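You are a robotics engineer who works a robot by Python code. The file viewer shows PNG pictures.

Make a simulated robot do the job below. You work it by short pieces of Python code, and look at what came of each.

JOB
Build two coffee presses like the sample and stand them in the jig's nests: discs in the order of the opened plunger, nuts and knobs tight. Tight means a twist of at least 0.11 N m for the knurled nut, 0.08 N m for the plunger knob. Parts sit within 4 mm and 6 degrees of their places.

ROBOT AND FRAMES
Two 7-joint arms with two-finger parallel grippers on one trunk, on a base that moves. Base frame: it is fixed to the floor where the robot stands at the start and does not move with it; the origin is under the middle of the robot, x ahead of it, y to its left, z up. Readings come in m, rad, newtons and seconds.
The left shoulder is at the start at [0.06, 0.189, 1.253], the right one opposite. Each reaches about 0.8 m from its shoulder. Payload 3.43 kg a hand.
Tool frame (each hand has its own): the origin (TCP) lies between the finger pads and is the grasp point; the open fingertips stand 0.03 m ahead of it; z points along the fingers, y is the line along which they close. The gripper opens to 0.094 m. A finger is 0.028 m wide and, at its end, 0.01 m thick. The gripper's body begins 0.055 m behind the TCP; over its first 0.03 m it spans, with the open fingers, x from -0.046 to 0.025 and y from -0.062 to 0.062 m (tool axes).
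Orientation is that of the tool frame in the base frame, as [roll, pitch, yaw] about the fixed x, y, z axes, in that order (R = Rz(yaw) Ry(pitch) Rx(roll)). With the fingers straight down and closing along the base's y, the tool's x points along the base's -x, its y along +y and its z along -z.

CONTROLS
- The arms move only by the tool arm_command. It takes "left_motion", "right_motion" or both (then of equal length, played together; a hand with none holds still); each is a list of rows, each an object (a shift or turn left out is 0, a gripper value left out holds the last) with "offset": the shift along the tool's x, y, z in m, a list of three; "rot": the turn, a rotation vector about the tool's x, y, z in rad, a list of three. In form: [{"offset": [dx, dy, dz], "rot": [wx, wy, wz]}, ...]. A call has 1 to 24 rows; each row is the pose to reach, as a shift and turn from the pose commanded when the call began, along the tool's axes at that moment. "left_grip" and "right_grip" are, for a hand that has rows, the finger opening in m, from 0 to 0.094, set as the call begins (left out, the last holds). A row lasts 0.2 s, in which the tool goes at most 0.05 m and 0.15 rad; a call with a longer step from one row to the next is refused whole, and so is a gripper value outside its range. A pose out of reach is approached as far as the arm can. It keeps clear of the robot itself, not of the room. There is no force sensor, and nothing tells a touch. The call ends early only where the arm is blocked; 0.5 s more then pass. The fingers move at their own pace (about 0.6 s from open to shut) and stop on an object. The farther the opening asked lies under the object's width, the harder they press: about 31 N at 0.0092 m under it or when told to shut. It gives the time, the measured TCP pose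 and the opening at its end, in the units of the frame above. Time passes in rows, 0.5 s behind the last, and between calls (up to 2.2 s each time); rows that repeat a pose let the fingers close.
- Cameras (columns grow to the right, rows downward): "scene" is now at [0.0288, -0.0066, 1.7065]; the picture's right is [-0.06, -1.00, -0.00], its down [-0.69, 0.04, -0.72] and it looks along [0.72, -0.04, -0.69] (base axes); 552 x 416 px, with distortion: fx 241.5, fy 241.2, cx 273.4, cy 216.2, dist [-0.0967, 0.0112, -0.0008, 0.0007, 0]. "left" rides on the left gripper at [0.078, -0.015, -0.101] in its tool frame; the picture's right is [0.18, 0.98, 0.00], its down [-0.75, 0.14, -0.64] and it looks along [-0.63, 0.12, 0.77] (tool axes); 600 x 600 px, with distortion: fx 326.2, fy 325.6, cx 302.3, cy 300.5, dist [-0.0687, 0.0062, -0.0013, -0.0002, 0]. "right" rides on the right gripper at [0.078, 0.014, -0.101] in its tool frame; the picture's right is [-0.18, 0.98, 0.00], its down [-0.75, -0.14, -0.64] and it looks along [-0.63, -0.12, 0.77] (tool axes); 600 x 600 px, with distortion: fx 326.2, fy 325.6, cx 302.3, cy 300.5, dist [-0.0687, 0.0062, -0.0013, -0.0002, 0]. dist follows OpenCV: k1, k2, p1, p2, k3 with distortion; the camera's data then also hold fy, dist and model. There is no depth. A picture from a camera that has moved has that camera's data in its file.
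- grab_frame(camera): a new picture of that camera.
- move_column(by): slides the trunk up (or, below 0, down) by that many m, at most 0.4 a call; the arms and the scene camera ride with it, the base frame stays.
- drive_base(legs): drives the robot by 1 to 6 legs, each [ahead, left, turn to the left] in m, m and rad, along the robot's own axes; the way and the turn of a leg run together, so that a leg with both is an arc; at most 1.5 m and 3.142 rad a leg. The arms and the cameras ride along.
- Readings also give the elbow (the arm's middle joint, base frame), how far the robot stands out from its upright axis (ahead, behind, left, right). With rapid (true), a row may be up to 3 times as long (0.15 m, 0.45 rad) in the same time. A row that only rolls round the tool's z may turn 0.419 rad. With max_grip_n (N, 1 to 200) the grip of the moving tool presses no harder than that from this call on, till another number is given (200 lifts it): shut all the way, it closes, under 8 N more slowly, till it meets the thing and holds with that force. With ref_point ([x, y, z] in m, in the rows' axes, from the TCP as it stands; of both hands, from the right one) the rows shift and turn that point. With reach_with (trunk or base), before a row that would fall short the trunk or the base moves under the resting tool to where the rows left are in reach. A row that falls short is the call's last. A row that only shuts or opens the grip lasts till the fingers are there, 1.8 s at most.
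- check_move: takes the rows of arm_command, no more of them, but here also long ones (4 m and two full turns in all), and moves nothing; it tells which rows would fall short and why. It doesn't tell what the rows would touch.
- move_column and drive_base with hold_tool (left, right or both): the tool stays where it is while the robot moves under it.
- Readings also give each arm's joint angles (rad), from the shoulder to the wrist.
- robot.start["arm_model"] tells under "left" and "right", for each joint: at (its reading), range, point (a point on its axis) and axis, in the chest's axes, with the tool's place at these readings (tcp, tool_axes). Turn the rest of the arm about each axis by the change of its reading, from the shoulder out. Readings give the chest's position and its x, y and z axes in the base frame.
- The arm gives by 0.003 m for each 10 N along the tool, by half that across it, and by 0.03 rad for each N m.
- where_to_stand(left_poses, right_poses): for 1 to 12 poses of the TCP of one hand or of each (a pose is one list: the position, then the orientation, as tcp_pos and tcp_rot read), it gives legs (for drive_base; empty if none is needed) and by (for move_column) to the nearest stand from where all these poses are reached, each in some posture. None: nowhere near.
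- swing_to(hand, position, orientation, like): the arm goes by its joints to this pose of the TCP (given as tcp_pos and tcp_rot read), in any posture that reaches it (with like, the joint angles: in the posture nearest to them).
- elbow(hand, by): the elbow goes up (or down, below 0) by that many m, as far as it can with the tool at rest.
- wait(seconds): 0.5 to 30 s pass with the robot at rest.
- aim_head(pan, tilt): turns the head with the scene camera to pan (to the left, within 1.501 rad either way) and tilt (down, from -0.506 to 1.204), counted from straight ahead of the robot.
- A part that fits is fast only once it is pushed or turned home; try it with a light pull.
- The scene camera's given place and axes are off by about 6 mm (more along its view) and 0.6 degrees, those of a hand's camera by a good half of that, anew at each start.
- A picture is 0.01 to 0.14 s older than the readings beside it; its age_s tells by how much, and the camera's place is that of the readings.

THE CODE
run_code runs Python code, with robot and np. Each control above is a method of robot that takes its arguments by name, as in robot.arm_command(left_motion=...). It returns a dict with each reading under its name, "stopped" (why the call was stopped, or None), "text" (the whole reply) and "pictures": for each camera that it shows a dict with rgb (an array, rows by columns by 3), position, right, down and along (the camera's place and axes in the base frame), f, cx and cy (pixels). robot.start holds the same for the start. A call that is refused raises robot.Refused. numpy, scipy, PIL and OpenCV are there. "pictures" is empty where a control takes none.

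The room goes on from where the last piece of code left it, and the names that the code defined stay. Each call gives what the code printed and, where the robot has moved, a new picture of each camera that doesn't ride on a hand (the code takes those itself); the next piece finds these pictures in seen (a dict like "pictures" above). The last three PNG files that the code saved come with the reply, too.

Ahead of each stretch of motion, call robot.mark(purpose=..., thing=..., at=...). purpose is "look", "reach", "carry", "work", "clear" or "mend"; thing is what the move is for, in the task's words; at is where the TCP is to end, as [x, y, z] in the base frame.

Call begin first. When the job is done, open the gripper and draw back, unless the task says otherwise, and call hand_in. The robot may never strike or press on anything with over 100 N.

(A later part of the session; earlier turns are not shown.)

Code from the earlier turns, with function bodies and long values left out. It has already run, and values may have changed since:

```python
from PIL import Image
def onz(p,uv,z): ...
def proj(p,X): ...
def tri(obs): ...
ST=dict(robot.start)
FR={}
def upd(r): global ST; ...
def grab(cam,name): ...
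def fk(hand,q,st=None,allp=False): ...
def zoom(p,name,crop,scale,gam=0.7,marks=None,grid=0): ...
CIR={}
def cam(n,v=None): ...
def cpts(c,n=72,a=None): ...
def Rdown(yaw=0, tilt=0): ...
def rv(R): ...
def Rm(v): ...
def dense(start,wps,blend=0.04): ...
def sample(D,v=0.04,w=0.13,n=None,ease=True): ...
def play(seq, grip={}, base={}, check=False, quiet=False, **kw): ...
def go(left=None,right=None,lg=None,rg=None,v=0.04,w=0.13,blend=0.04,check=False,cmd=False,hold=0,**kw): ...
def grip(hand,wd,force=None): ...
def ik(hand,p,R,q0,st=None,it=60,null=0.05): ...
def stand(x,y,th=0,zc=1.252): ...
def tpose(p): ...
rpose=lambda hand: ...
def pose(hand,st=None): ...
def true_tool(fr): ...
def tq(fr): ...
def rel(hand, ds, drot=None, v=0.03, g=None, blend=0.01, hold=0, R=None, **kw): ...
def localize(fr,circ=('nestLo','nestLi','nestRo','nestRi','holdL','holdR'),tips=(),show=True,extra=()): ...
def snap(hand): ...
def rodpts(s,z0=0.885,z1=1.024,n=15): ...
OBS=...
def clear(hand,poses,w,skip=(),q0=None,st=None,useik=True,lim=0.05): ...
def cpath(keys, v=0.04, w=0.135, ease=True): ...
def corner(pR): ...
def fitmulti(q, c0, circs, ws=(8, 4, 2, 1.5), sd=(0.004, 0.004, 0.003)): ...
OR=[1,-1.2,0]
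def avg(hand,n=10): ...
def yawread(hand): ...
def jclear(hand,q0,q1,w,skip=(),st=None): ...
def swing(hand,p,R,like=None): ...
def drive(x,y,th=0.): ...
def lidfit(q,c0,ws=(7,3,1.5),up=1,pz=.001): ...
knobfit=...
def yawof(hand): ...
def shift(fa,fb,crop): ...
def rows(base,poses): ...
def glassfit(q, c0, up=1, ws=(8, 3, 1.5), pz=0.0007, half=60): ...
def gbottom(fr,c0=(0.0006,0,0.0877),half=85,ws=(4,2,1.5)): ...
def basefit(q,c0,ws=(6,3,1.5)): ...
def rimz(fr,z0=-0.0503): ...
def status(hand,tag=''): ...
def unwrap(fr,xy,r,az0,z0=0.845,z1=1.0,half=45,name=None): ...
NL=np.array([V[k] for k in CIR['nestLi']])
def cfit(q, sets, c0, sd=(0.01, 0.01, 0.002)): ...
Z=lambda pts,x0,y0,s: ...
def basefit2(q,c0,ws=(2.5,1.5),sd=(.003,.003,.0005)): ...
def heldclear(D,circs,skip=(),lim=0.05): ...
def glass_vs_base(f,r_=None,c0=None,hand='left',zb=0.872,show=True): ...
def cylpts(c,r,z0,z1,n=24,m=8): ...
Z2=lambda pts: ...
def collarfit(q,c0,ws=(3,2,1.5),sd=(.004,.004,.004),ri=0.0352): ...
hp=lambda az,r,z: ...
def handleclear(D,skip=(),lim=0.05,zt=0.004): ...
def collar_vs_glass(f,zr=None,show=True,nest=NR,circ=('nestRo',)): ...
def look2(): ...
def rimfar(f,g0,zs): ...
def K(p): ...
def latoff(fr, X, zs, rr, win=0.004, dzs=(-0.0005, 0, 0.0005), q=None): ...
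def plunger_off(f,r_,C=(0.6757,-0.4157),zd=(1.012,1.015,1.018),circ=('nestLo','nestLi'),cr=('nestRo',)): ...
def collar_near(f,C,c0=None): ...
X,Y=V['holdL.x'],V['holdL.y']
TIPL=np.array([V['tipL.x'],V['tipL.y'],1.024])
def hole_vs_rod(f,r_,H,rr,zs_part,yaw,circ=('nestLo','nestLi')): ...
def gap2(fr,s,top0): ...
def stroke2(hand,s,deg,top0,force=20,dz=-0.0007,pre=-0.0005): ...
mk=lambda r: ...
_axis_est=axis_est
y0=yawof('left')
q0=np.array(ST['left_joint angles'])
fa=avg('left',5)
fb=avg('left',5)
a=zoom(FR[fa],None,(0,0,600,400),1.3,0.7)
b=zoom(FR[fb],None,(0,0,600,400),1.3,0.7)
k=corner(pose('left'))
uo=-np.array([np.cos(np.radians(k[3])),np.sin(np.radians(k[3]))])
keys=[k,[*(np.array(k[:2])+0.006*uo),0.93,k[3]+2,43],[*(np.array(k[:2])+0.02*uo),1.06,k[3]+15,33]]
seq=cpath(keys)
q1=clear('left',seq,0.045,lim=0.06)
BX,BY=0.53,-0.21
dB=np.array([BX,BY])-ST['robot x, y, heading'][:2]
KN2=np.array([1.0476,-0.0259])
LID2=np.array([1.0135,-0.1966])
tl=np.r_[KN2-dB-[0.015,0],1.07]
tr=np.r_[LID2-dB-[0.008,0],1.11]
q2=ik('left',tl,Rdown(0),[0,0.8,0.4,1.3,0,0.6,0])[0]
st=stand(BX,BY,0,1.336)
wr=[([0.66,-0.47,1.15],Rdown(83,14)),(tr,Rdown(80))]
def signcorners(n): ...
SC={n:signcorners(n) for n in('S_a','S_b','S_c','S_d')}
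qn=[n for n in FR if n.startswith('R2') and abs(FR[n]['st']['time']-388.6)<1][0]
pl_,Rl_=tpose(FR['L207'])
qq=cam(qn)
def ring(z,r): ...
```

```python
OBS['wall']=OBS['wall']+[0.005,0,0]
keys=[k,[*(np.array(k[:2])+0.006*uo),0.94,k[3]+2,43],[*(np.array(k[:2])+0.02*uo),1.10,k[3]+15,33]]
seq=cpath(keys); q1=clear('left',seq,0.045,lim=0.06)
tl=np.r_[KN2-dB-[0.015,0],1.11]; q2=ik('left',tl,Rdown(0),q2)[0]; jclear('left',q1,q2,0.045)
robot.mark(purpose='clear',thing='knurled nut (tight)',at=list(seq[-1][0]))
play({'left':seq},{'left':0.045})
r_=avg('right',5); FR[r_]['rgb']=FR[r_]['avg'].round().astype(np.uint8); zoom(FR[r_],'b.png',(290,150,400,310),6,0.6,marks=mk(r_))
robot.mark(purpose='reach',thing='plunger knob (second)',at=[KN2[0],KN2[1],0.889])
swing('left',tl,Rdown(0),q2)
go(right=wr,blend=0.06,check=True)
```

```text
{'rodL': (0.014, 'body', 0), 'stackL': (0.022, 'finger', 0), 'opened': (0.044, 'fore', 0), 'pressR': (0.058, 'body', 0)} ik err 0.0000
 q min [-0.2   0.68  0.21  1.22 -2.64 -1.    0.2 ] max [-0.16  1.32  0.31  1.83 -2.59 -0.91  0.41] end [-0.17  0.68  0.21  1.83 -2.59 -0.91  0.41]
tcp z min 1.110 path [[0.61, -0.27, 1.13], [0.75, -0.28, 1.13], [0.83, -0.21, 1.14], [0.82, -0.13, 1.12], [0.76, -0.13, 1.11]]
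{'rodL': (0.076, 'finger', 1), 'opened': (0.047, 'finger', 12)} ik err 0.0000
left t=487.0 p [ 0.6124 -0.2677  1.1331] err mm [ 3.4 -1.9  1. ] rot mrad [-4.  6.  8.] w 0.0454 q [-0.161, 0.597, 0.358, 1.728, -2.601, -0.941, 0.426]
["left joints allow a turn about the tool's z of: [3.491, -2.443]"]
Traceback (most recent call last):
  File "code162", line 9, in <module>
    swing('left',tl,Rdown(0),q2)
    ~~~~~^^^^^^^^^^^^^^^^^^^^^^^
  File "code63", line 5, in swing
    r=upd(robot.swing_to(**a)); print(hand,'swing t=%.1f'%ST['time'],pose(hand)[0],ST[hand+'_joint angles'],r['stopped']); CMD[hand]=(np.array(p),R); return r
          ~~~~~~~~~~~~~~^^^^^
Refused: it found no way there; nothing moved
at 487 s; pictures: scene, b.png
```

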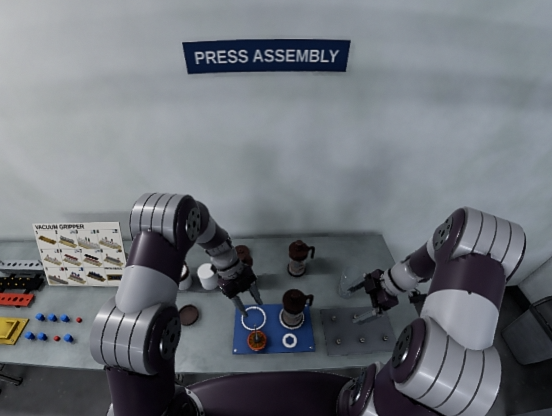

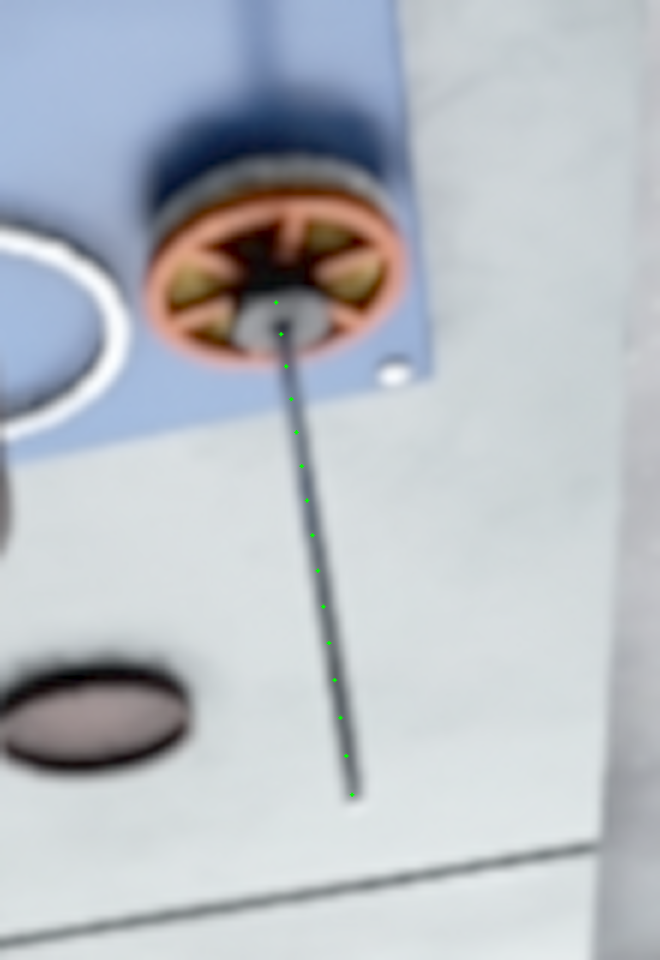

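```python
from scipy.interpolate import PchipInterpolator
qa=np.array(ST['left_joint angles']); tl=np.r_[KN2-dB-[0.015,0],1.10]
qe=ik('left',tl,Rdown(0),[0,0.6,0.45,1.4,0,0.6,0],null=0)[0]; print(np.round(qa,2),np.round(qe,2))
qm1=np.array([-0.08,0.42,0.55,1.80,-1.3,-0.42,0.25]); qm2=np.array([qe[0],0.42,0.55,1.75,0.0,-0.28,0.02]); qm3=np.r_[qe[0],(qm2[1:4]*0.6+qe[1:4]*0.4),0,0.1,0.01]
fq=PchipInterpolator([0,1,2,2.45,3],np.array([qa,qm1,qm2,qm3,qe]))
Dj=[fk('left',fq(t)) for t in np.linspace(0,3,120)]
p0,R0_=pose('left'); dp0=p0-Dj[0][0]; dr0=rv(R0_@Dj[0][1].T)
Dj=[(p+dp0*(1-t),Rm(dr0*(1-t))@R) for (p,R),t in zip(Dj,np.linspace(0,1,120))]
seq=sample(Dj,0.04,0.135); print(len(seq)); print([np.round(p,2).tolist() for p,R in seq[::2]])
clear('left',seq,0.045,lim=0.08); play({'left':seq},check=True)
```

```text
[-0.16  0.6   0.36  1.73 -2.6  -0.94  0.43] [-0.01  0.66  0.46  1.38 -0.    0.64  0.01]
25
[[0.62, -0.27, 1.13], [0.64, -0.29, 1.13], [0.67, -0.29, 1.13], [0.7, -0.28, 1.13], [0.72, -0.26, 1.14], [0.75, -0.24, 1.14], [0.77, -0.22, 1.14], [0.79, -0.19, 1.15], [0.8, -0.16, 1.15], [0.8, -0.14, 1.15], [0.79, -0.13, 1.12], [0.77, -0.13, 1.1], [0.76, -0.13, 1.1]]
{'rodL': (0.075, 'finger', 1), 'opened': (0.07, 'finger', 22)} ik err 0.0000
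 q min [-0.16  0.39  0.28  1.5  -2.53 -0.9  -0.  ] max [-0.01  0.75  0.61  1.89  0.01  0.61  0.42] end [-0.01  0.75  0.28  1.5  -0.    0.61  0.01]
check: 25 rows every row is in reach
at 487 s; pictures: scene
```

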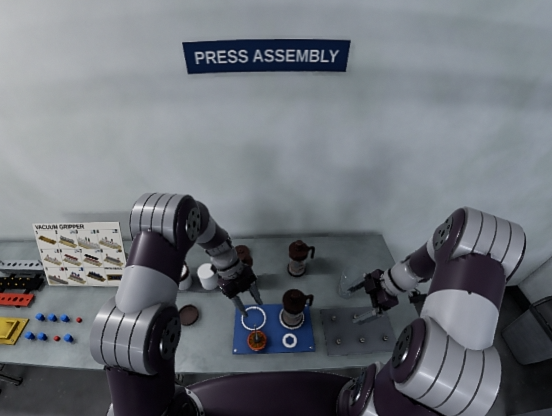

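```python
seq=sample(Dj,0.04,0.143); n=len(seq); sr=sample(dense(pose('right'),wr,0.06),n=n); print(n,[round(float(np.linalg.norm(a[0]-b[0])),2) for a,b in zip(seq,sr)])
r=play({'left':seq,'right':sr},check=True)
if 'short' not in r['text']:
    robot.mark(purpose='reach',thing='plunger knob (left hand) and lid (right hand) of the second press',at=[KN2[0],KN2[1],0.889])
    play({'left':seq,'right':sr},{'right':0.044})
    assert abs(ST['left_joint angles'][4])<0.4 and not ST['stopped']
    drive(BX,BY)
    f,r_=look2(); print(pose('left')[0],pose('right')[0])
    zoom(FR[f],'a.png',(0,0,600,420),2,0.7,grid=50); zoom(FR[r_],'b.png',(0,0,600,420),2,0.7,grid=50)
```

```text
24 [0.31, 0.29, 0.27, 0.26, 0.25, 0.25, 0.24, 0.24, 0.24, 0.24, 0.24, 0.24, 0.25, 0.25, 0.25, 0.25, 0.25, 0.26, 0.24, 0.22, 0.21, 0.19, 0.18, 0.17]
check: 24 rows every row is in reach
left t=492.8 p [ 0.7558 -0.1337  1.1005] err mm [-1.5  0.6  0.5] rot mrad [ 3. -1. -3.] w 0.0454 q [-0.01, 0.55, 0.681, 1.229, -0.007, 0.679, 0.007]
right t=492.8 p [ 0.7296 -0.3053  1.1095] err mm [-0.6 -0.3 -0.5] rot mrad [ 3. -2.  1.] w 0.0439 q [-0.456, 0.667, 0.48, 1.276, 0.002, 0.712, -0.944]
["left joints allow a turn about the tool's z of: [2.967, -2.967]", "right joints allow a turn about the tool's z of: [3.84, -1.92]"]
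base [0.5296, -0.2167, -0.004] [0.5339, -0.2134, 1.3381] None t 495.5
L232 R233
[ 1.0358 -0.0344  1.0984] [ 1.0091 -0.2041  1.1104]
at 496 s; pictures: scene, a.png, b.png
```

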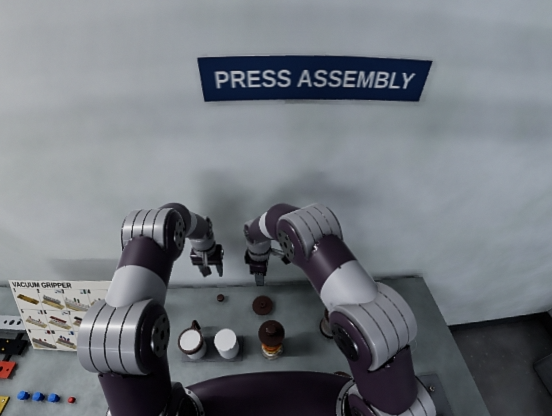

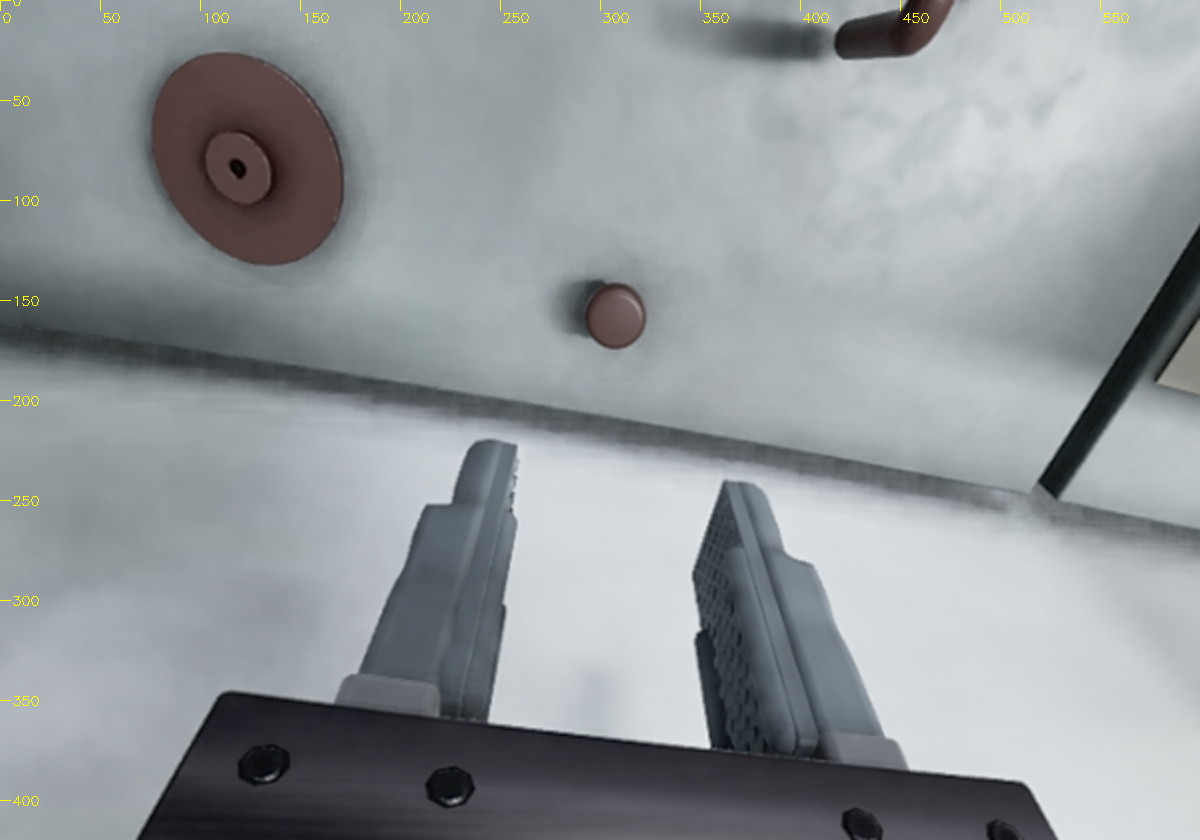

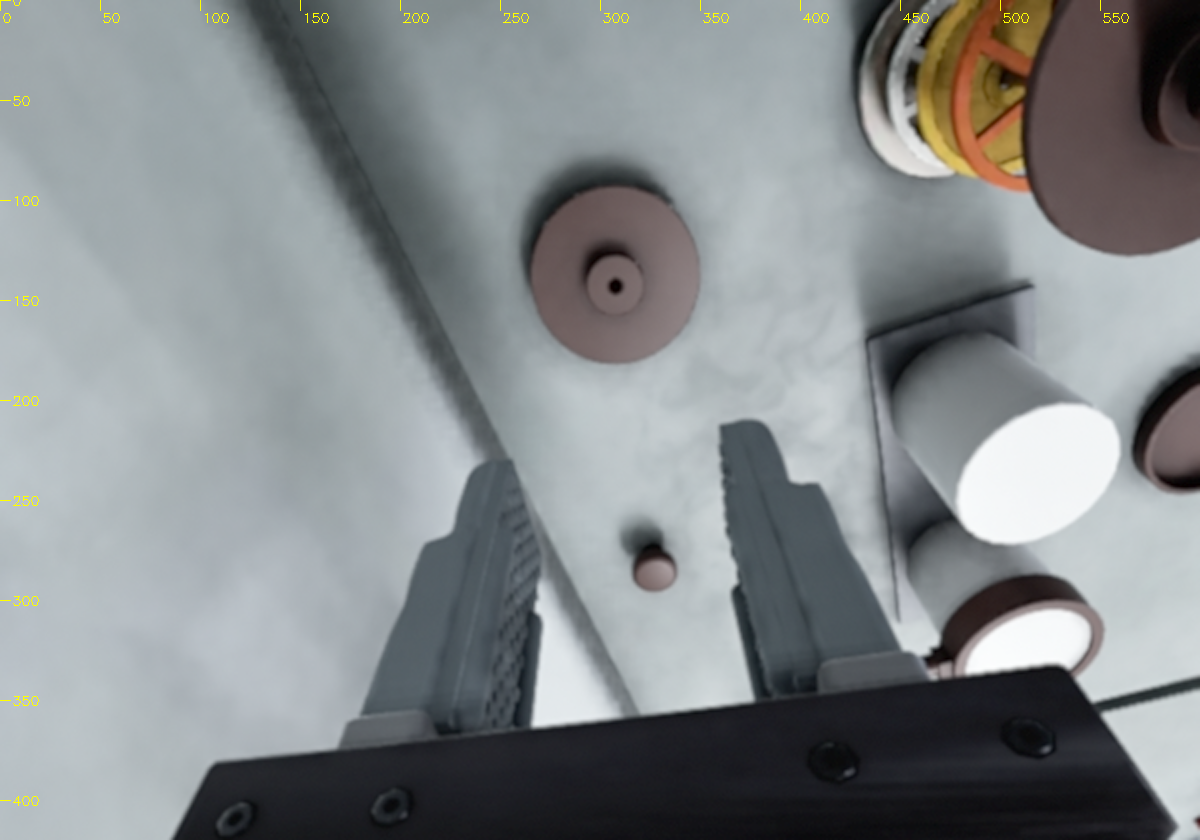

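```python
Kw,E,info=knobfit(cam(f),[*KN2,0.876]); print('knob',Kw,info)
l0=onz(cam(r_),Z([(615,286)],0,0,2)[0],0.872); Lw,E,info=lidfit(cam(r_),l0,pz=0.0003); print('lid',l0,Lw,info)
wl=[([Kw[0]-0.002,Kw[1],0.99],Rdown(0)),([Kw[0],Kw[1],0.92],Rdown(0))]; wr=[([Lw[0],Lw[1],0.99],Rdown(80)),([Lw[0],Lw[1],0.926],Rdown(80))]
r=go(left=wl,right=wr,check=True)
if 'short' not in r['text']:
    go(left=wl,right=wr,v=0.035)
    f,r_=look2()
    Kw2,E,info=knobfit(cam(f),Kw); print('knob',Kw2,info,true_tool(f)[0]); a=zoom(FR[f],None,(200,100,420,320),3.5,0.7,marks=[(E,(255,0,0))])
    Lw2,E,info=lidfit(cam(r_),Lw,pz=0.0005); print('lid',Lw2,info,true_tool(r_)[0]); b=zoom(FR[r_],None,(200,100,420,320),3.5,0.7,marks=[(E,(255,0,0))])
    Image.fromarray(np.hstack([a,b])).save('a.png')
```

```text
knob [ 1.0475 -0.0281  0.8759] [(33, -0.3), (33, -0.34)]
lid [ 1.0121 -0.1988  0.872 ] [ 1.0121 -0.1986  0.8702] [(33, -0.14), (33, 0.07), (33, -0.16)]
check: 6 rows every row is in reach
left t=498.1 p [ 1.0484 -0.0282  0.9206] err mm [ 0.9 -0.1  0.6] rot mrad [3. 0. 4.] w 0.0454 q [0.005, 1.108, 0.637, 0.887, -0.005, 0.508, 0.01]
right t=498.1 p [ 1.0111 -0.2009  0.9245] err mm [-1.  -2.3 -1.5] rot mrad [-3. -2.  1.] w 0.0439 q [-0.463, 1.183, 0.482, 0.958, -0.007, 0.517, -0.937]
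["left joints allow a turn about the tool's z of: [2.967, -2.967]", "right joints allow a turn about the tool's z of: [3.84, -1.92]"]
L234 R235
knob [ 1.0472 -0.0277  0.8759] [(33, -0.01), (30, 0.1)] [ 1.0484 -0.0282  0.9206]
lid [ 1.0108 -0.1992  0.8701] [(33, -0.29), (30, 0.42), (33, 0.51)] [ 1.0111 -0.2009  0.9245]
at 498 s; pictures: scene, a.png
```

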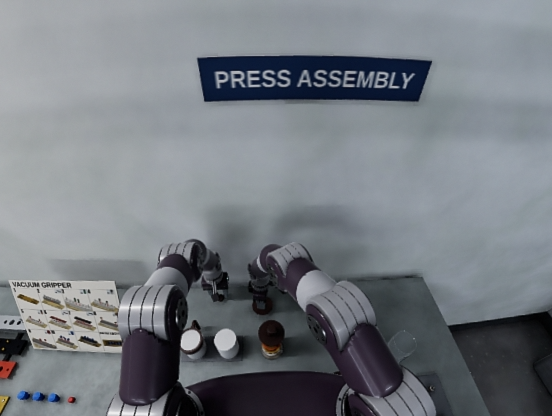

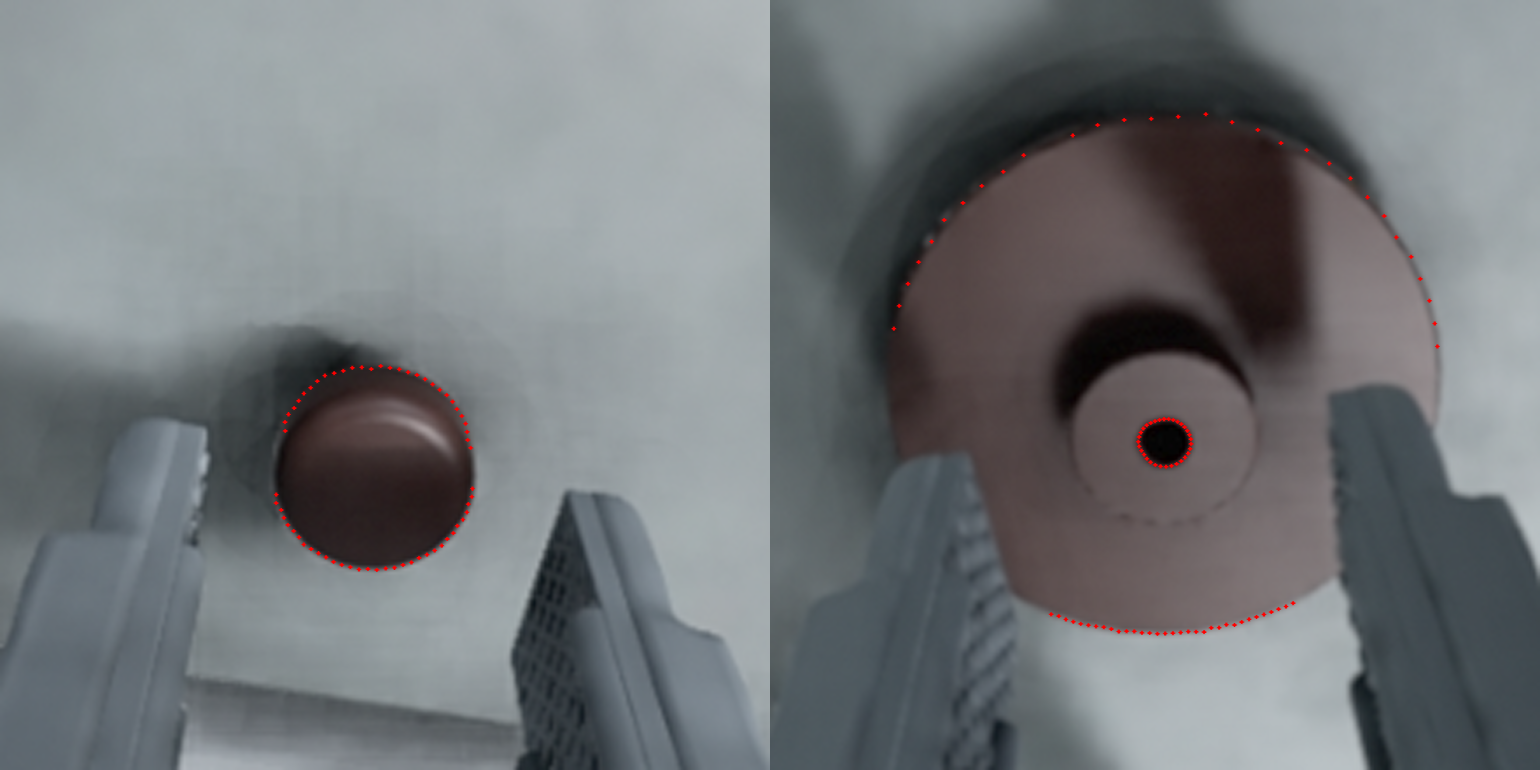

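```python
pl,Rl=pose('left'); pr,Rr=pose('right')
tl=np.array([Kw2[0],Kw2[1],0.8885]); tr=np.array([Lw2[0],Lw2[1],0.8945])
tl[:2]=pl[:2]+0.85*(tl-pl)[:2]; tr[:2]=pr[:2]+0.85*(tr-pr)[:2]
go(left=[(tl,Rdown(0))],right=[(tr,Rdown(80))],v=0.015)
z0=[dict(offset=[0,0,0],rot=[0,0,0])]
r=upd(robot.arm_command(left_motion=z0,right_motion=z0,left_grip=0.0,right_grip=0.0,max_grip_n=20)); print(ST['left_gripper_width'],ST['right_gripper_width'],r['stopped'])
f,r_=look2()
KT,E,info=knobfit(tq(f),[0,0,0.0126],up=-1,pz=0.0007); print('knob top in tool',KT,info,true_tool(f)[0]); a=zoom(FR[f],None,(200,120,420,340),3.5,0.7,marks=[(E,(255,0,0))])
LT,E,info=lidfit(tq(r_),[0,0,0.0244],up=-1); print('lid top in tool',LT,info,true_tool(r_)[0]); b=zoom(FR[r_],None,(200,120,420,340),3.5,0.7,marks=[(E,(255,0,0))])
Image.fromarray(np.hstack([a,b])).save('a.png')
for bx,by in ((0.33,-0.34),(0.34,-0.33)):
    st=stand(bx,by,0,1.336); print(bx,by)
    clear('left',[(np.r_[X,Y,z],Rdown(0)) for z in (1.12,1.058)],0.03,q0=[-0.7,0.5,0.3,2.1,0,0.3,0.7],st=st,lim=0)
    clear('left',[(np.r_[0.8527,0.0463,z],Rdown(0)) for z in (1.1,0.955)],0.09,q0=[0.3,0.9,0.3,1.2,0,0.7,-0.3],st=st,lim=0)
    clear('right',[(np.r_[X,Y,z],Rdown(80)) for z in (1.12,1.07,0.978)],0.03,q0=[-0.9,0.5,0.3,2.1,0,0.3,-0.5],st=st,lim=0)
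    clear('left',[(np.r_[NL[:2],z],Rdown(-180)) for z in (1.225,1.05,0.896)],0.03,q0=[-0.4,0.5,0.3,2.1,0,0.3,-2.7],st=st,lim=0)
```

```text
left t=499.4 p [ 1.0456 -0.0275  0.8884] err mm [-1.8  0.2 -0.1] rot mrad [ 2. -2. -6.] w 0.0454 q [0.005, 1.223, 0.609, 0.815, -0.002, 0.49, -0.003]
right t=499.4 p [ 1.0119 -0.1974  0.8946] err mm [1.  2.  0.1] rot mrad [4. 1. 1.] w 0.0439 q [-0.464, 1.297, 0.45, 0.874, 0.007, 0.518, -0.949]
["left joints allow a turn about the tool's z of: [2.967, -2.967]", "right joints allow a turn about the tool's z of: [3.84, -1.92]"]
0.0287 0.0271 None
L236 R237
knob top in tool [-0.0002 -0.0003  0.0125] [(23, 0.04), (25, 0.0)] [ 1.0454 -0.0278  0.8899]
lid top in tool [-0.     -0.0001  0.025 ] [(24, -0.15), (23, 0.28), (27, 0.31)] [ 1.0111 -0.1993  0.8952]
0.33 -0.34
{} ik err 0.0000
 q min [-0.58  0.24  0.47  2.16 -0.   -0.05  0.58] max [-0.58  0.4   0.63  2.31  0.    0.13  0.58] end [-0.58  0.4   0.63  2.16 -0.   -0.05  0.58]
{} ik err 0.0000
 q min [ 0.4   0.92  0.2   1.01 -0.    0.64 -0.4 ] max [ 0.4   1.3   0.21  1.21 -0.    0.8  -0.4 ] end [ 0.4   1.3   0.2   1.01 -0.    0.64 -0.4 ]
{} ik err 0.0000
 q min [-0.9   0.45  0.3   1.81  0.01  0.02 -0.58] max [-0.9   0.81  0.5   2.08  0.08  0.31 -0.5 ] end [-0.9   0.81  0.5   1.81  0.08  0.02 -0.58]
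{} ik err 0.0000
 q min [-0.38  0.22  0.14  1.66 -0.   -0.09 -2.76] max [-0.38  1.1   0.48  2.15  0.    0.63 -2.76] end [-0.38  1.1   0.48  1.66  0.   -0.09 -2.76]
0.34 -0.33
{} ik err 0.0000
 q min [-0.64  0.24  0.47  2.17 -0.   -0.06  0.64] max [-0.64  0.39  0.64  2.31  0.    0.12  0.64] end [-0.64  0.39  0.64  2.17 -0.   -0.06  0.64]
{} ik err 0.0000
 q min [ 0.39  0.87  0.25  1.07 -0.    0.58 -0.39] max [ 0.39  1.24  0.25  1.27 -0.    0.75 -0.39] end [ 0.39  1.24  0.25  1.07 -0.    0.58 -0.39]
{} ik err 0.0000
 q min [-0.9   0.41  0.33  1.86 -0.05 -0.03 -0.5 ] max [-0.9   0.8   0.5   2.13  0.01  0.28 -0.44] end [-0.9   0.8   0.5   1.86 -0.05 -0.03 -0.44]
{} ik err 0.0000
 q min [-0.43  0.2   0.14  1.67 -0.   -0.11 -2.72] max [-0.43  1.09  0.49  2.17  0.    0.62 -2.71] end [-0.43  1.09  0.49  1.67  0.   -0.11 -2.72]
at 501 s; pictures: scene, a.png
```

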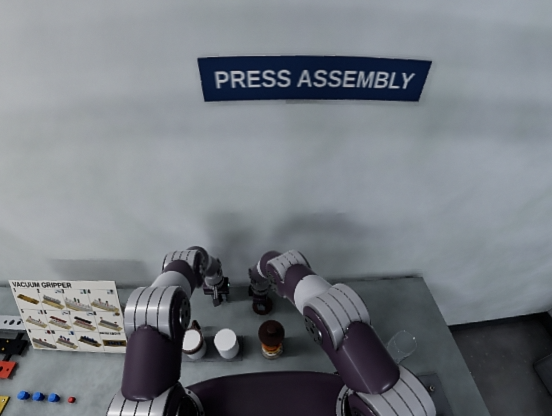

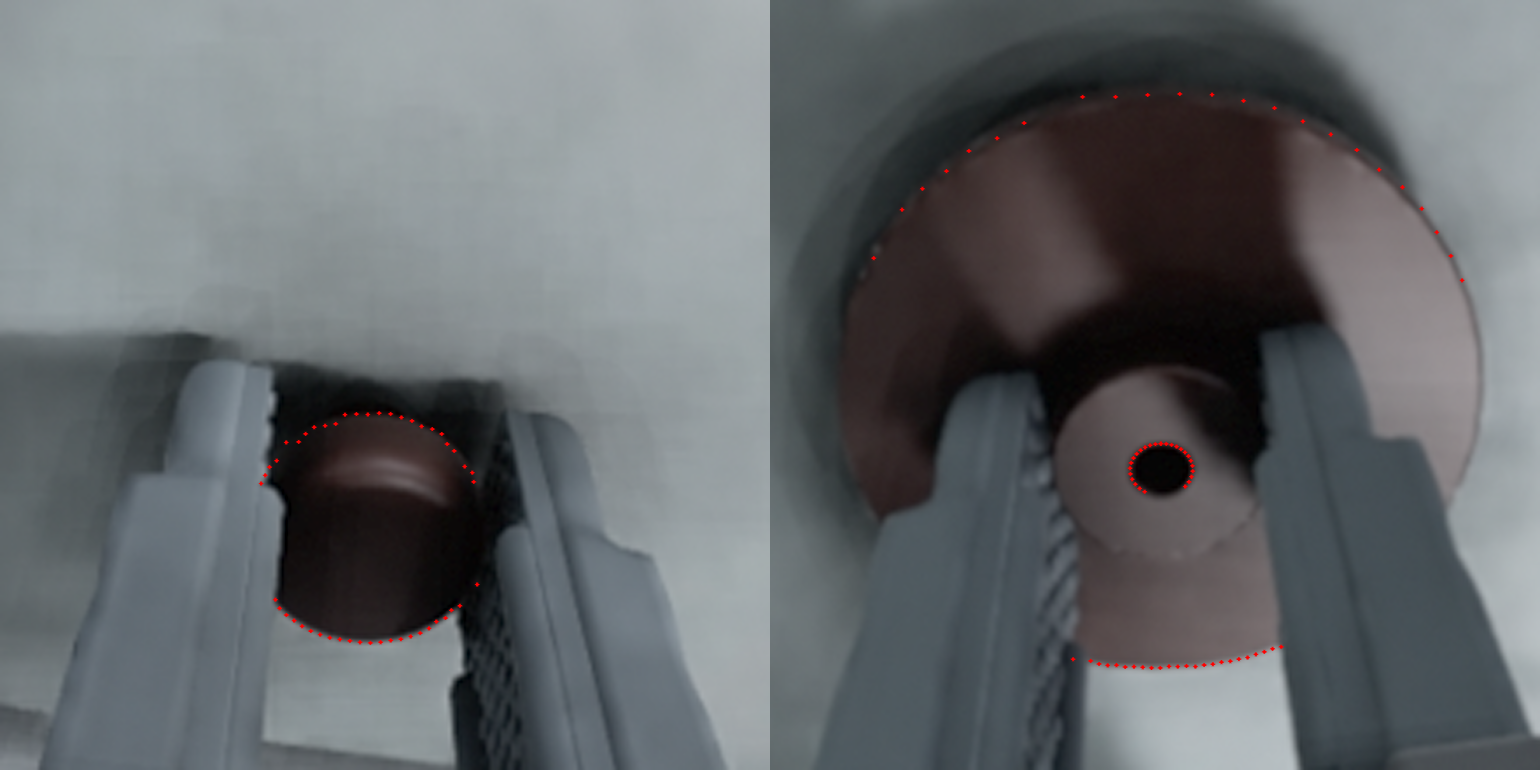

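```python
BX,BY=0.305,-0.265; st=stand(BX,BY,0,1.336)
clear('left',[(np.r_[X,Y,z],Rdown(0)) for z in (1.12,1.058)],0.03,q0=[-0.7,0.5,0.3,2.1,0,0.3,0.7],st=st,lim=0)
clear('left',[(np.r_[0.8527,0.0463,z],Rdown(0)) for z in (1.1,0.955)],0.09,q0=[0.3,0.9,0.3,1.2,0,0.7,-0.3],st=st,lim=0)
clear('right',[(np.r_[X,Y,z],Rdown(80)) for z in (1.12,1.07,0.978)],0.03,q0=[-0.9,0.5,0.3,2.1,0,0.3,-0.5],st=st,lim=0.05)
clear('left',[(np.r_[NL[:2],z],Rdown(-180)) for z in (1.225,1.05,0.896)],0.03,q0=[-0.4,0.5,0.3,2.1,0,0.3,-2.7],st=st,lim=0)
clear('right',[(np.r_[0.7833,-0.6635,z],Rdown(90)) for z in (1.1,0.94)],0.09,q0=[0.3,0.9,0.3,1.2,0,0.7,-1.8],st=st,lim=0)
dB=np.array([BX,BY])-ST['robot x, y, heading'][:2]; pl,Rl=pose('left'); pr,Rr=pose('right')
tl=np.r_[np.array([0.63,-0.09])-dB,1.12]; tr=np.r_[np.array([X,Y])-dB,1.13]; print(tl,tr)
wl=[([pl[0]-0.004,pl[1],1.08],Rdown(0)),(tl,Rdown(-5))]; wr=[([pr[0],pr[1],1.135],Rdown(80)),(tr,Rdown(80))]
Sl=sample(dense(pose('left'),wl,0.06)); Sr=sample(dense(pose('right'),wr,0.06))
clear('left',Sl,0.03); clear('right',Sr,0.03); heldclear(Sr+[(tr+np.r_[dB*t,0],Rdown(80)) for t in np.linspace(0,1,15)],[(0.033,0.046,0.0419)])
r=go(left=wl,right=wr,blend=0.06,check=True)
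```

```text
{} ik err 0.0000
 q min [-0.74  0.41  0.33  2.03  0.    0.11  0.74] max [-0.74  0.57  0.43  2.13  0.    0.27  0.74] end [-0.74  0.57  0.43  2.03  0.    0.11  0.74]
{} ik err 0.0000
 q min [ 0.24  0.92  0.2   1.01 -0.    0.64 -0.24] max [ 0.24  1.3   0.21  1.22 -0.    0.8  -0.24] end [ 0.24  1.3   0.2   1.01 -0.    0.64 -0.24]
{'rodL': (0.009, 'body', 2)} ik err 0.0000
 q min [-0.66  0.36  0.37  1.89 -0.02 -0.09 -0.75] max [-0.66  0.75  0.59  2.19  0.02  0.23 -0.72] end [-0.66  0.75  0.59  1.89 -0.02 -0.09 -0.72]
{} ik err 0.0000
 q min [-0.55  0.38  0.08  1.53  0.    0.09 -2.59] max [-0.55  1.2   0.32  1.95  0.    0.72 -2.59] end [-0.55  1.2   0.32  1.53  0.    0.09 -2.59]
{} ik err 0.0000
 q min [ 0.47  0.79  0.3   1.12  0.    0.5  -2.04] max [ 0.47  1.21  0.31  1.36  0.    0.69 -2.04] end [ 0.47  1.21  0.31  1.12  0.    0.5  -2.04]
[ 0.8545 -0.0417  1.12  ] [ 0.8127 -0.2314  1.13  ]
{'wall': (0.015, 'fore', 0)} ik err 0.0000
 q min [-0.06  0.19  0.55  0.9  -0.01  0.23 -0.01] max [0.   1.15 0.62 2.12 0.   0.57 0.01] end [-0.06  0.19  0.61  2.12 -0.01  0.23 -0.01]
{'wall': (0.033, 'body', 1)} ik err 0.0000
 q min [-0.66  0.27  0.3   0.95  0.    0.27 -0.95] max [-0.46  1.23  0.46  2.14  0.01  0.68 -0.74] end [-0.66  0.27  0.46  2.14  0.    0.27 -0.74]
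held {'opened': (0.034, 13)}
check: 12 rows every row is in reach
at 501 s; pictures: scene
```

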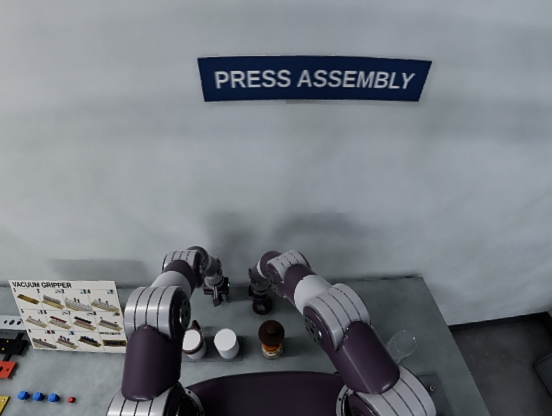

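```python
BX,BY=0.295,-0.265; dB=np.array([BX,BY])-ST['robot x, y, heading'][:2]
tl=np.r_[np.array([0.63,-0.09])-dB,1.12]; tr=np.r_[np.array([X,Y])-dB,1.13]
wl=[([pl[0]-0.004,pl[1],1.08],Rdown(0)),(tl,Rdown(-5))]; wr=[([pr[0],pr[1],1.135],Rdown(80)),(tr,Rdown(80))]
robot.mark(purpose='carry',thing='lid onto the second rod (knob waits in the left hand)',at=[X,Y,0.978])
go(left=wl,right=wr,blend=0.06)
drive(BX,BY)
f,r_=look2()
pt,Rt=localize(r_,circ=('nestLo','nestLi')); print(pt,rv(Rt@Rdown(80).T))
LT,E,info=lidfit(tq(r_),LT,up=-1); print('lid top in tool',LT,info)
zoom(FR[r_],'b.png',(0,0,600,420),2.2,0.7,marks=[(E,(255,0,0)),proj(cam(r_),rodpts('L'))])
KT,E,info=knobfit(tq(f),KT,up=-1,pz=0.0007); print('knob top in tool',KT,info); zoom(FR[f],'a.png',(0,0,600,420),2,0.7,marks=[(E,(255,0,0))])
```

```text
left t=503.4 p [ 0.8651 -0.0422  1.1192] err mm [ 0.6 -0.5 -0.8] rot mrad [ 1. -0.  2.] w 0.0287 q [-0.047, 0.0, 0.909, 1.88, -0.005, 0.353, -0.026]
right t=503.4 p [ 0.8215 -0.2306  1.1303] err mm [-1.2  0.7  0.3] rot mrad [ 3. -2.  4.] w 0.0271 q [-0.653, 0.11, 0.737, 1.927, 0.002, 0.365, -0.754]
["left joints allow a turn about the tool's z of: [2.967, -2.967]", "right joints allow a turn about the tool's z of: [3.665, -2.269]"]
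base [0.2925, -0.2638, -0.0] [0.293, -0.2625, 1.3382] None t 505.8
L238 R239
R239 loc: screws 0 [] edges [20, 23] corr [-0.3 -0.2 -0.4  1.  -1.  -0.1]
[ 0.5824 -0.2772  1.1298] [ 0.0019 -0.0037  0.0075]
lid top in tool [ 0.0005 -0.0002  0.0252] [(16, -0.19), (26, 0.05), (13, -0.1)]
knob top in tool [-0.0006 -0.0003  0.0132] [(28, 0.03), (23, -0.05)]
at 506 s; pictures: scene, b.png, a.png
```

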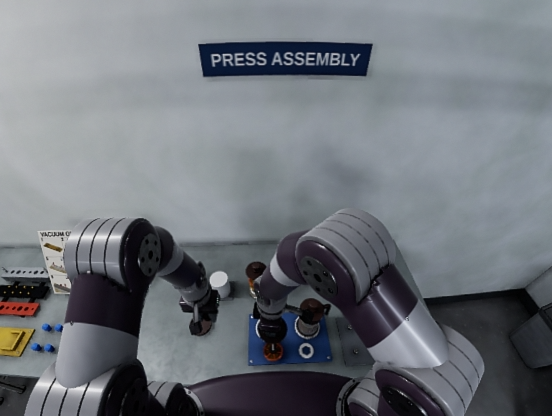

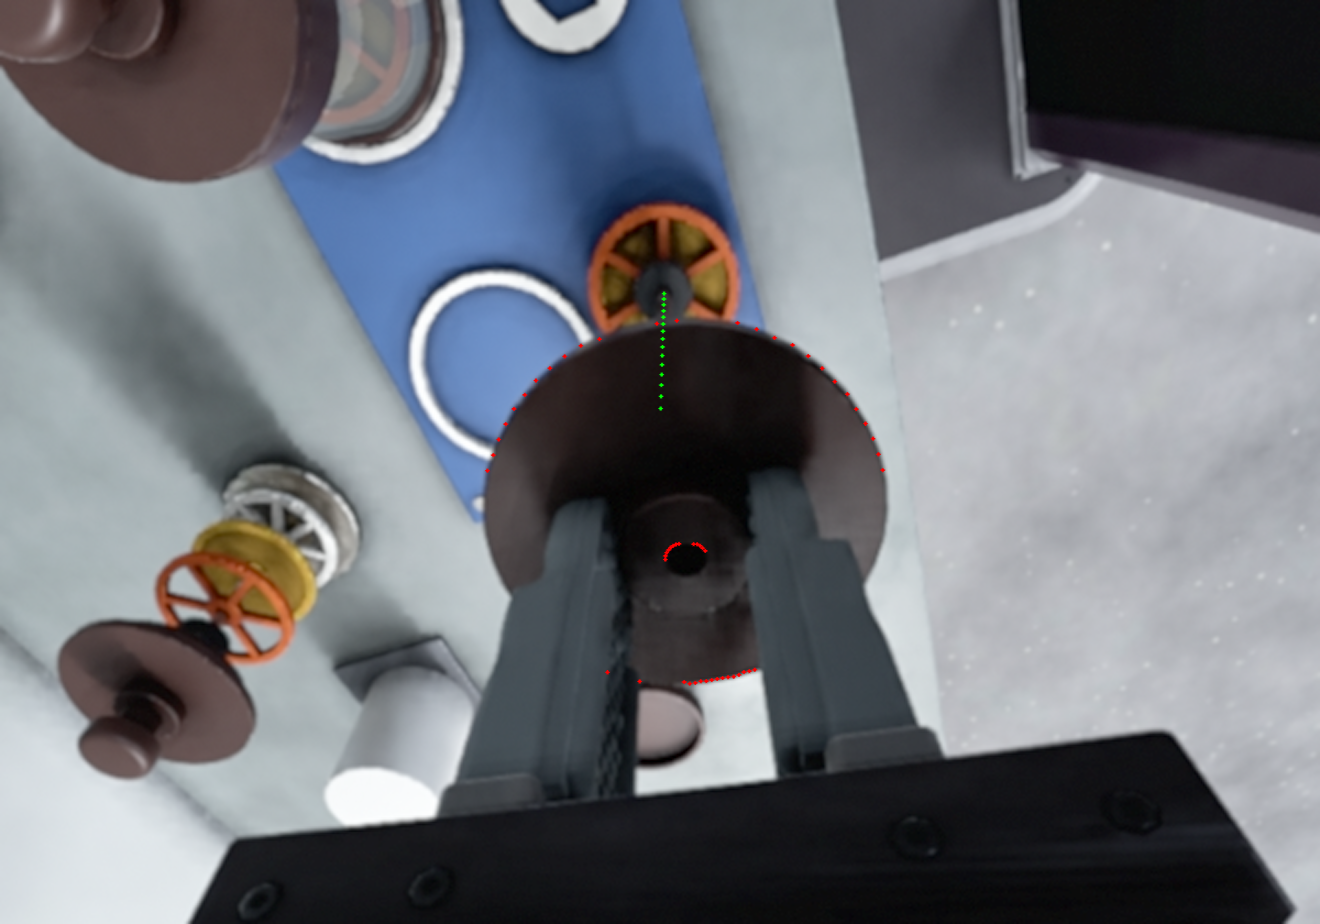

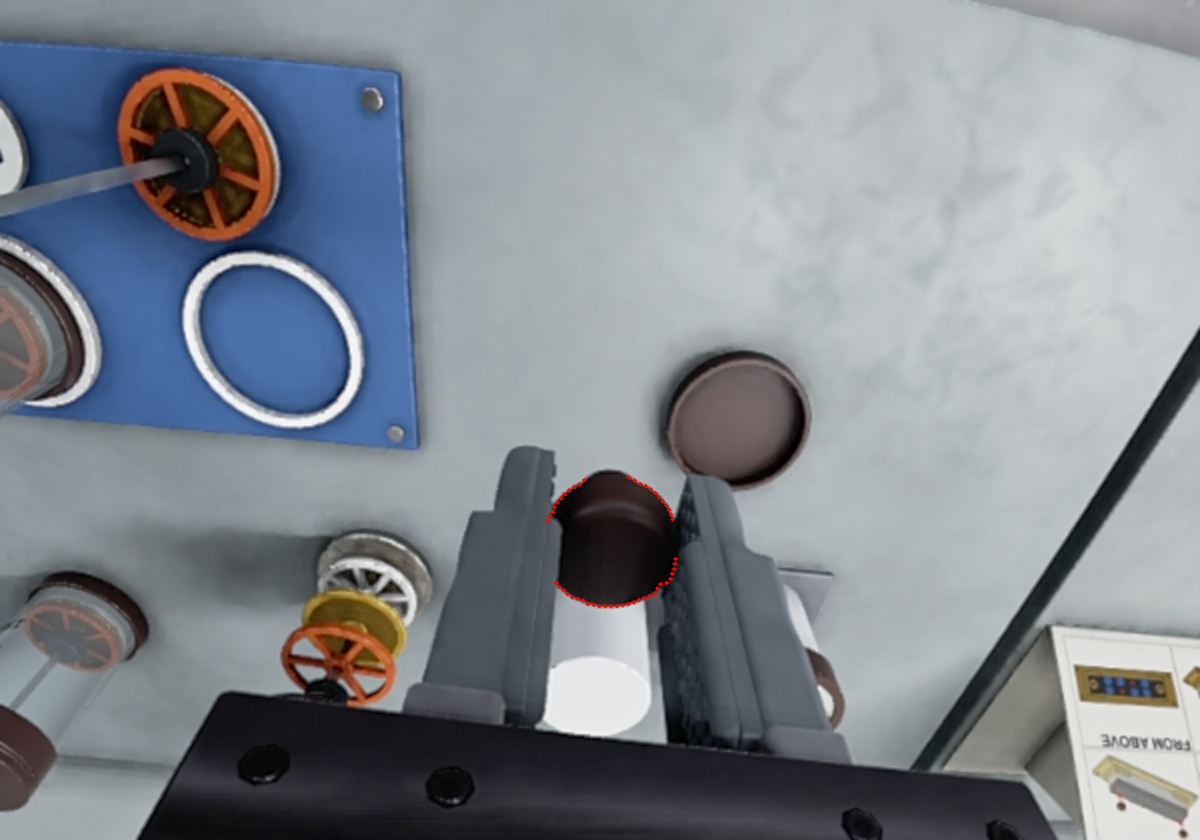

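```python
localize('L238',circ=('nestLo','nestLi')); localize('R231',circ=('nestLo','nestLi'))
n1,o1=latoff('L238',TIPL,(0.91,0.93,0.95,0.97,0.98),0.0027,win=0.002)
n2,o2=latoff('R231',TIPL,(0.92,0.95,0.98,1.0,1.015),0.002,win=0.002)
n3,o3=latoff('R202',TIPL,(0.92,0.95,0.98,1.0,1.015),0.002,win=0.002)
def stackfit(fr,half=110):
    q=cam(fr); return fitmulti(q,[X,Y,0.8796],[(0,.034,'near',half,-1,OR,10)],ws=(3,2,1.5),sd=(.002,.002,.0001))
for fr in('L238','L205','L197','R239'): print(fr,stackfit(fr,110 if fr=='R239' else 180)[::2])
print(CIR['holdR'],CIR['holdL'])
```

```text
L238 loc: screws 2 [-0.  -0.  -0.1  0.2] edges [33, 33] corr [-0.2  0.3 -0.2 -0.9 -0.5 -0. ]
R231 loc: screws 2 [-0.   0.2 -0.5 -0.5] edges [14, 19] corr [-0.7 -0.4 -1.6  2.8 -1.4  0.7]
L238 n [0.97 0.23] z,off,r: [[0.91, -0.1, 2.9], [0.93, 0.0, 2.9], [0.95, 0.0, 3.0], [0.97, -0.05, 2.85], [0.98, -0.05, 2.95]]
R231 n [-1.    0.05] z,off,r: [[0.92, 0.0, 2.0], [0.95, -0.35, 2.05], [0.98, -0.2, 2.1], [1.0, -0.1, 1.9], [1.015, -0.35, 1.65]]
R202 n [-1.    0.05] z,off,r: [[0.92, -0.1, 2.0], [0.95, -0.35, 2.05], [0.98, -0.3, 2.0], [1.0, -0.2, 1.9], [1.015, -0.85, 1.65]]
L238 (array([ 0.5882, -0.2785,  0.8796]), [(24, 0.13)])
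L205 (array([ 0.5872, -0.2794,  0.8796]), [(31, 0.2)])
L197 (array([ 0.5873, -0.2798,  0.8796]), [(31, 0.24)])
R239 (array([ 0.588 , -0.2801,  0.8796]), [(33, 0.03)])
('holdR.x', 'holdR.y', 'hold.z', 'hold.r') ('holdL.x', 'holdL.y', 'hold.z', 'hold.r')
at 506 s; pictures: none, as the robot has not moved
```

```python
HL=np.array([0.0003,-0.0002,0.0455]); Rg=Rdown(80); d=TIPL+[0,0,0.0045]-Rg@HL-pt; print(d)
rel('right',[[d[0],d[1],d[2]*0.5],d],drot=0.7*rv(Rg@Rt.T),R=Rt,v=0.02)
def lid_align():
    f,r_=look2(); pt,Rt=localize(r_,circ=('nestLo','nestLi','holdR')); c,E,info=stackfit(r_,90); hw=pt+Rt@HL
    print('tcp',pt,'raw',tpose(FR[r_])[0],rpose('right')[0],'tilt',np.round(rv(Rt@Rg.T)*1e3),'stack',c,info,'tip-hole mm',np.round((TIPL-hw)*1e3,1))
    zoom(FR[r_],'b.png',(130,0,450,330),3.3,0.7,marks=[(E,(255,0,0)),proj(cam(r_),rodpts('L')),(proj(cam(r_),cpts('nestLo',36)),(0,255,255))]); zoom(FR[f],'a.png',(0,0,300,300),3,0.7)
    return f,r_,pt,Rt
f,r_,pt,Rt=lid_align()
```

```text
[ 0.0057 -0.0019 -0.0558]
right t=507.1 p [ 0.59   -0.2777  1.0741] err mm [2.1 0.7 0.2] rot mrad [-1.  3. -3.] w 0.0271 q [-0.639, 0.272, 0.815, 1.829, 0.005, 0.227, -0.764]
["right joints allow a turn about the tool's z of: [3.665, -2.269]"]
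L240 R241
R241 loc: screws 1 [0.2 0.1] edges [19, 20] corr [-0.1 -0.2  0.   0.8  0.8 -0.2]
tcp [ 0.5899 -0.278   1.0739] raw [ 0.59   -0.2777  1.0741] [ 0.589  -0.2761  1.0748] tilt [-1.  3. -0.] stack [ 0.5876 -0.28    0.8796] [(33, 0.08)] tip-hole mm [-1.7 -1.1 -4.4]
at 507 s; pictures: scene, b.png, a.png
```

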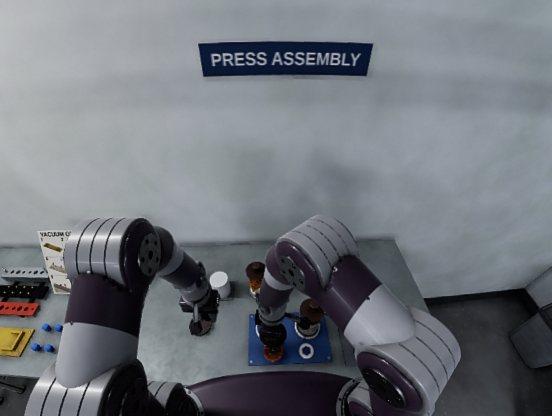

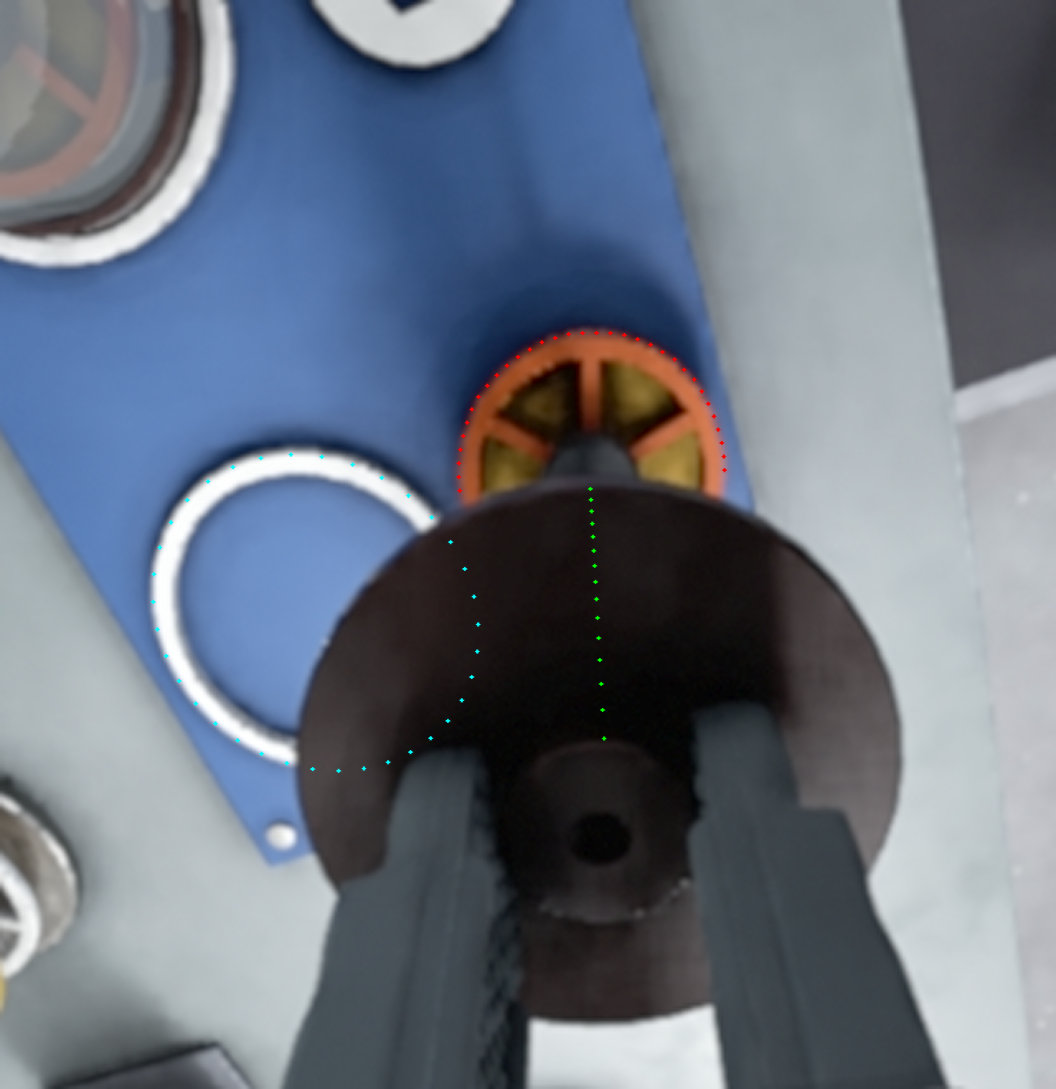

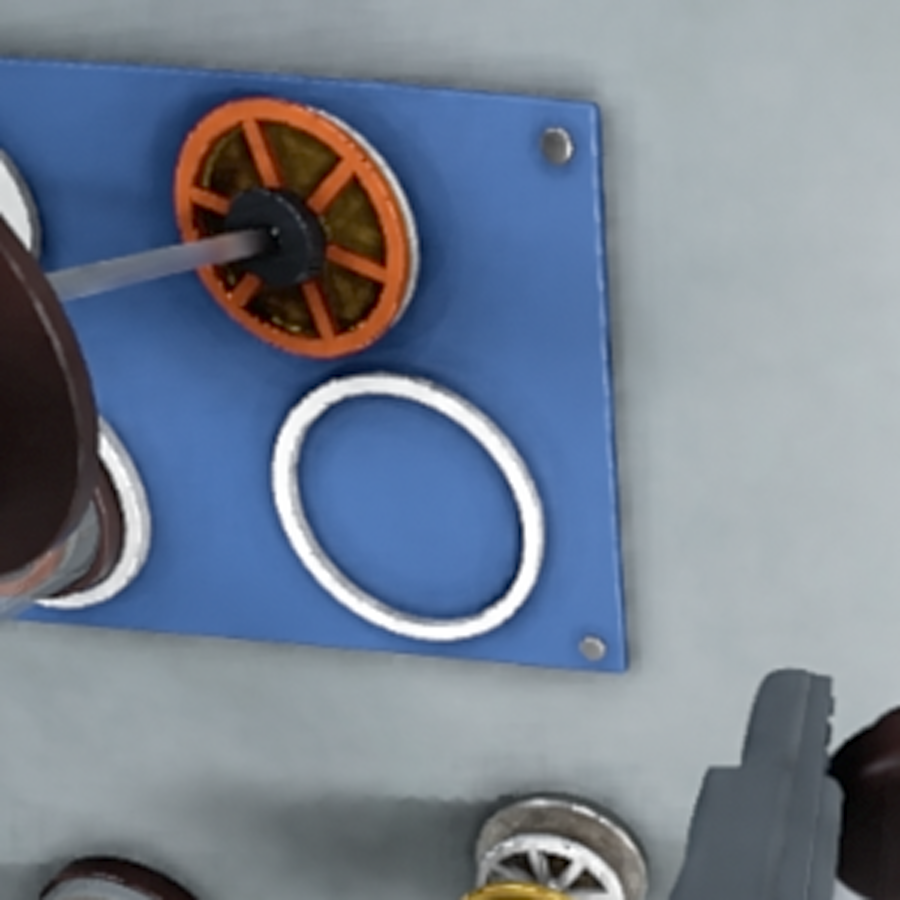

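```python
rel('right',[[-0.0014,-0.0010,-0.002]],v=0.004)
f,r_,pt,Rt=lid_align()
localize(f,circ=('nestLo','nestLi')); q=cam(f); c0=pt+Rt@[0.0003,-0.0002,0.0336]
c,E,info=fitmulti(q,c0,[(-0.004,.0419,'near',50,1,None,4)],ws=(4,2,1.5),sd=(.003,.003,.00005)); print('lid from left',c,info,'from right',c0)
zoom(q,'a.png',(0,60,100,220),6,0.7,marks=[(E,(255,0,0)),proj(q,cpts([*c0,.0419],72))])
```

```text
right t=507.6 p [ 0.5866 -0.2784  1.0726] err mm [-2.   0.4  0.4] rot mrad [ 1. -1.  2.] w 0.0271 q [-0.639, 0.267, 0.819, 1.836, 0.005, 0.216, -0.764]
["right joints allow a turn about the tool's z of: [3.665, -2.269]"]
L242 R243
R243 loc: screws 1 [0.3 0.1] edges [20, 20] corr [-0.8 -0.2 -0.5  0.9 -1.6 -1.3]
tcp [ 0.5874 -0.2792  1.0727] raw [ 0.5866 -0.2784  1.0726] [ 0.5873 -0.2768  1.0726] tilt [-0. -1.  1.] stack [ 0.5877 -0.2802  0.8796] [(33, 0.01)] tip-hole mm [ 0.7  0.2 -3.2]
L242 loc: screws 2 [-0.1  0.  -0.2  0. ] edges [33, 33] corr [-0.7  0.4  0.9 -1.5  0.7 -0.7]
lid from left [ 0.5875 -0.2806  1.0391] [(19, -0.02)] from right [ 0.5875 -0.2796  1.0391]
at 508 s; pictures: scene, b.png, a.png
```

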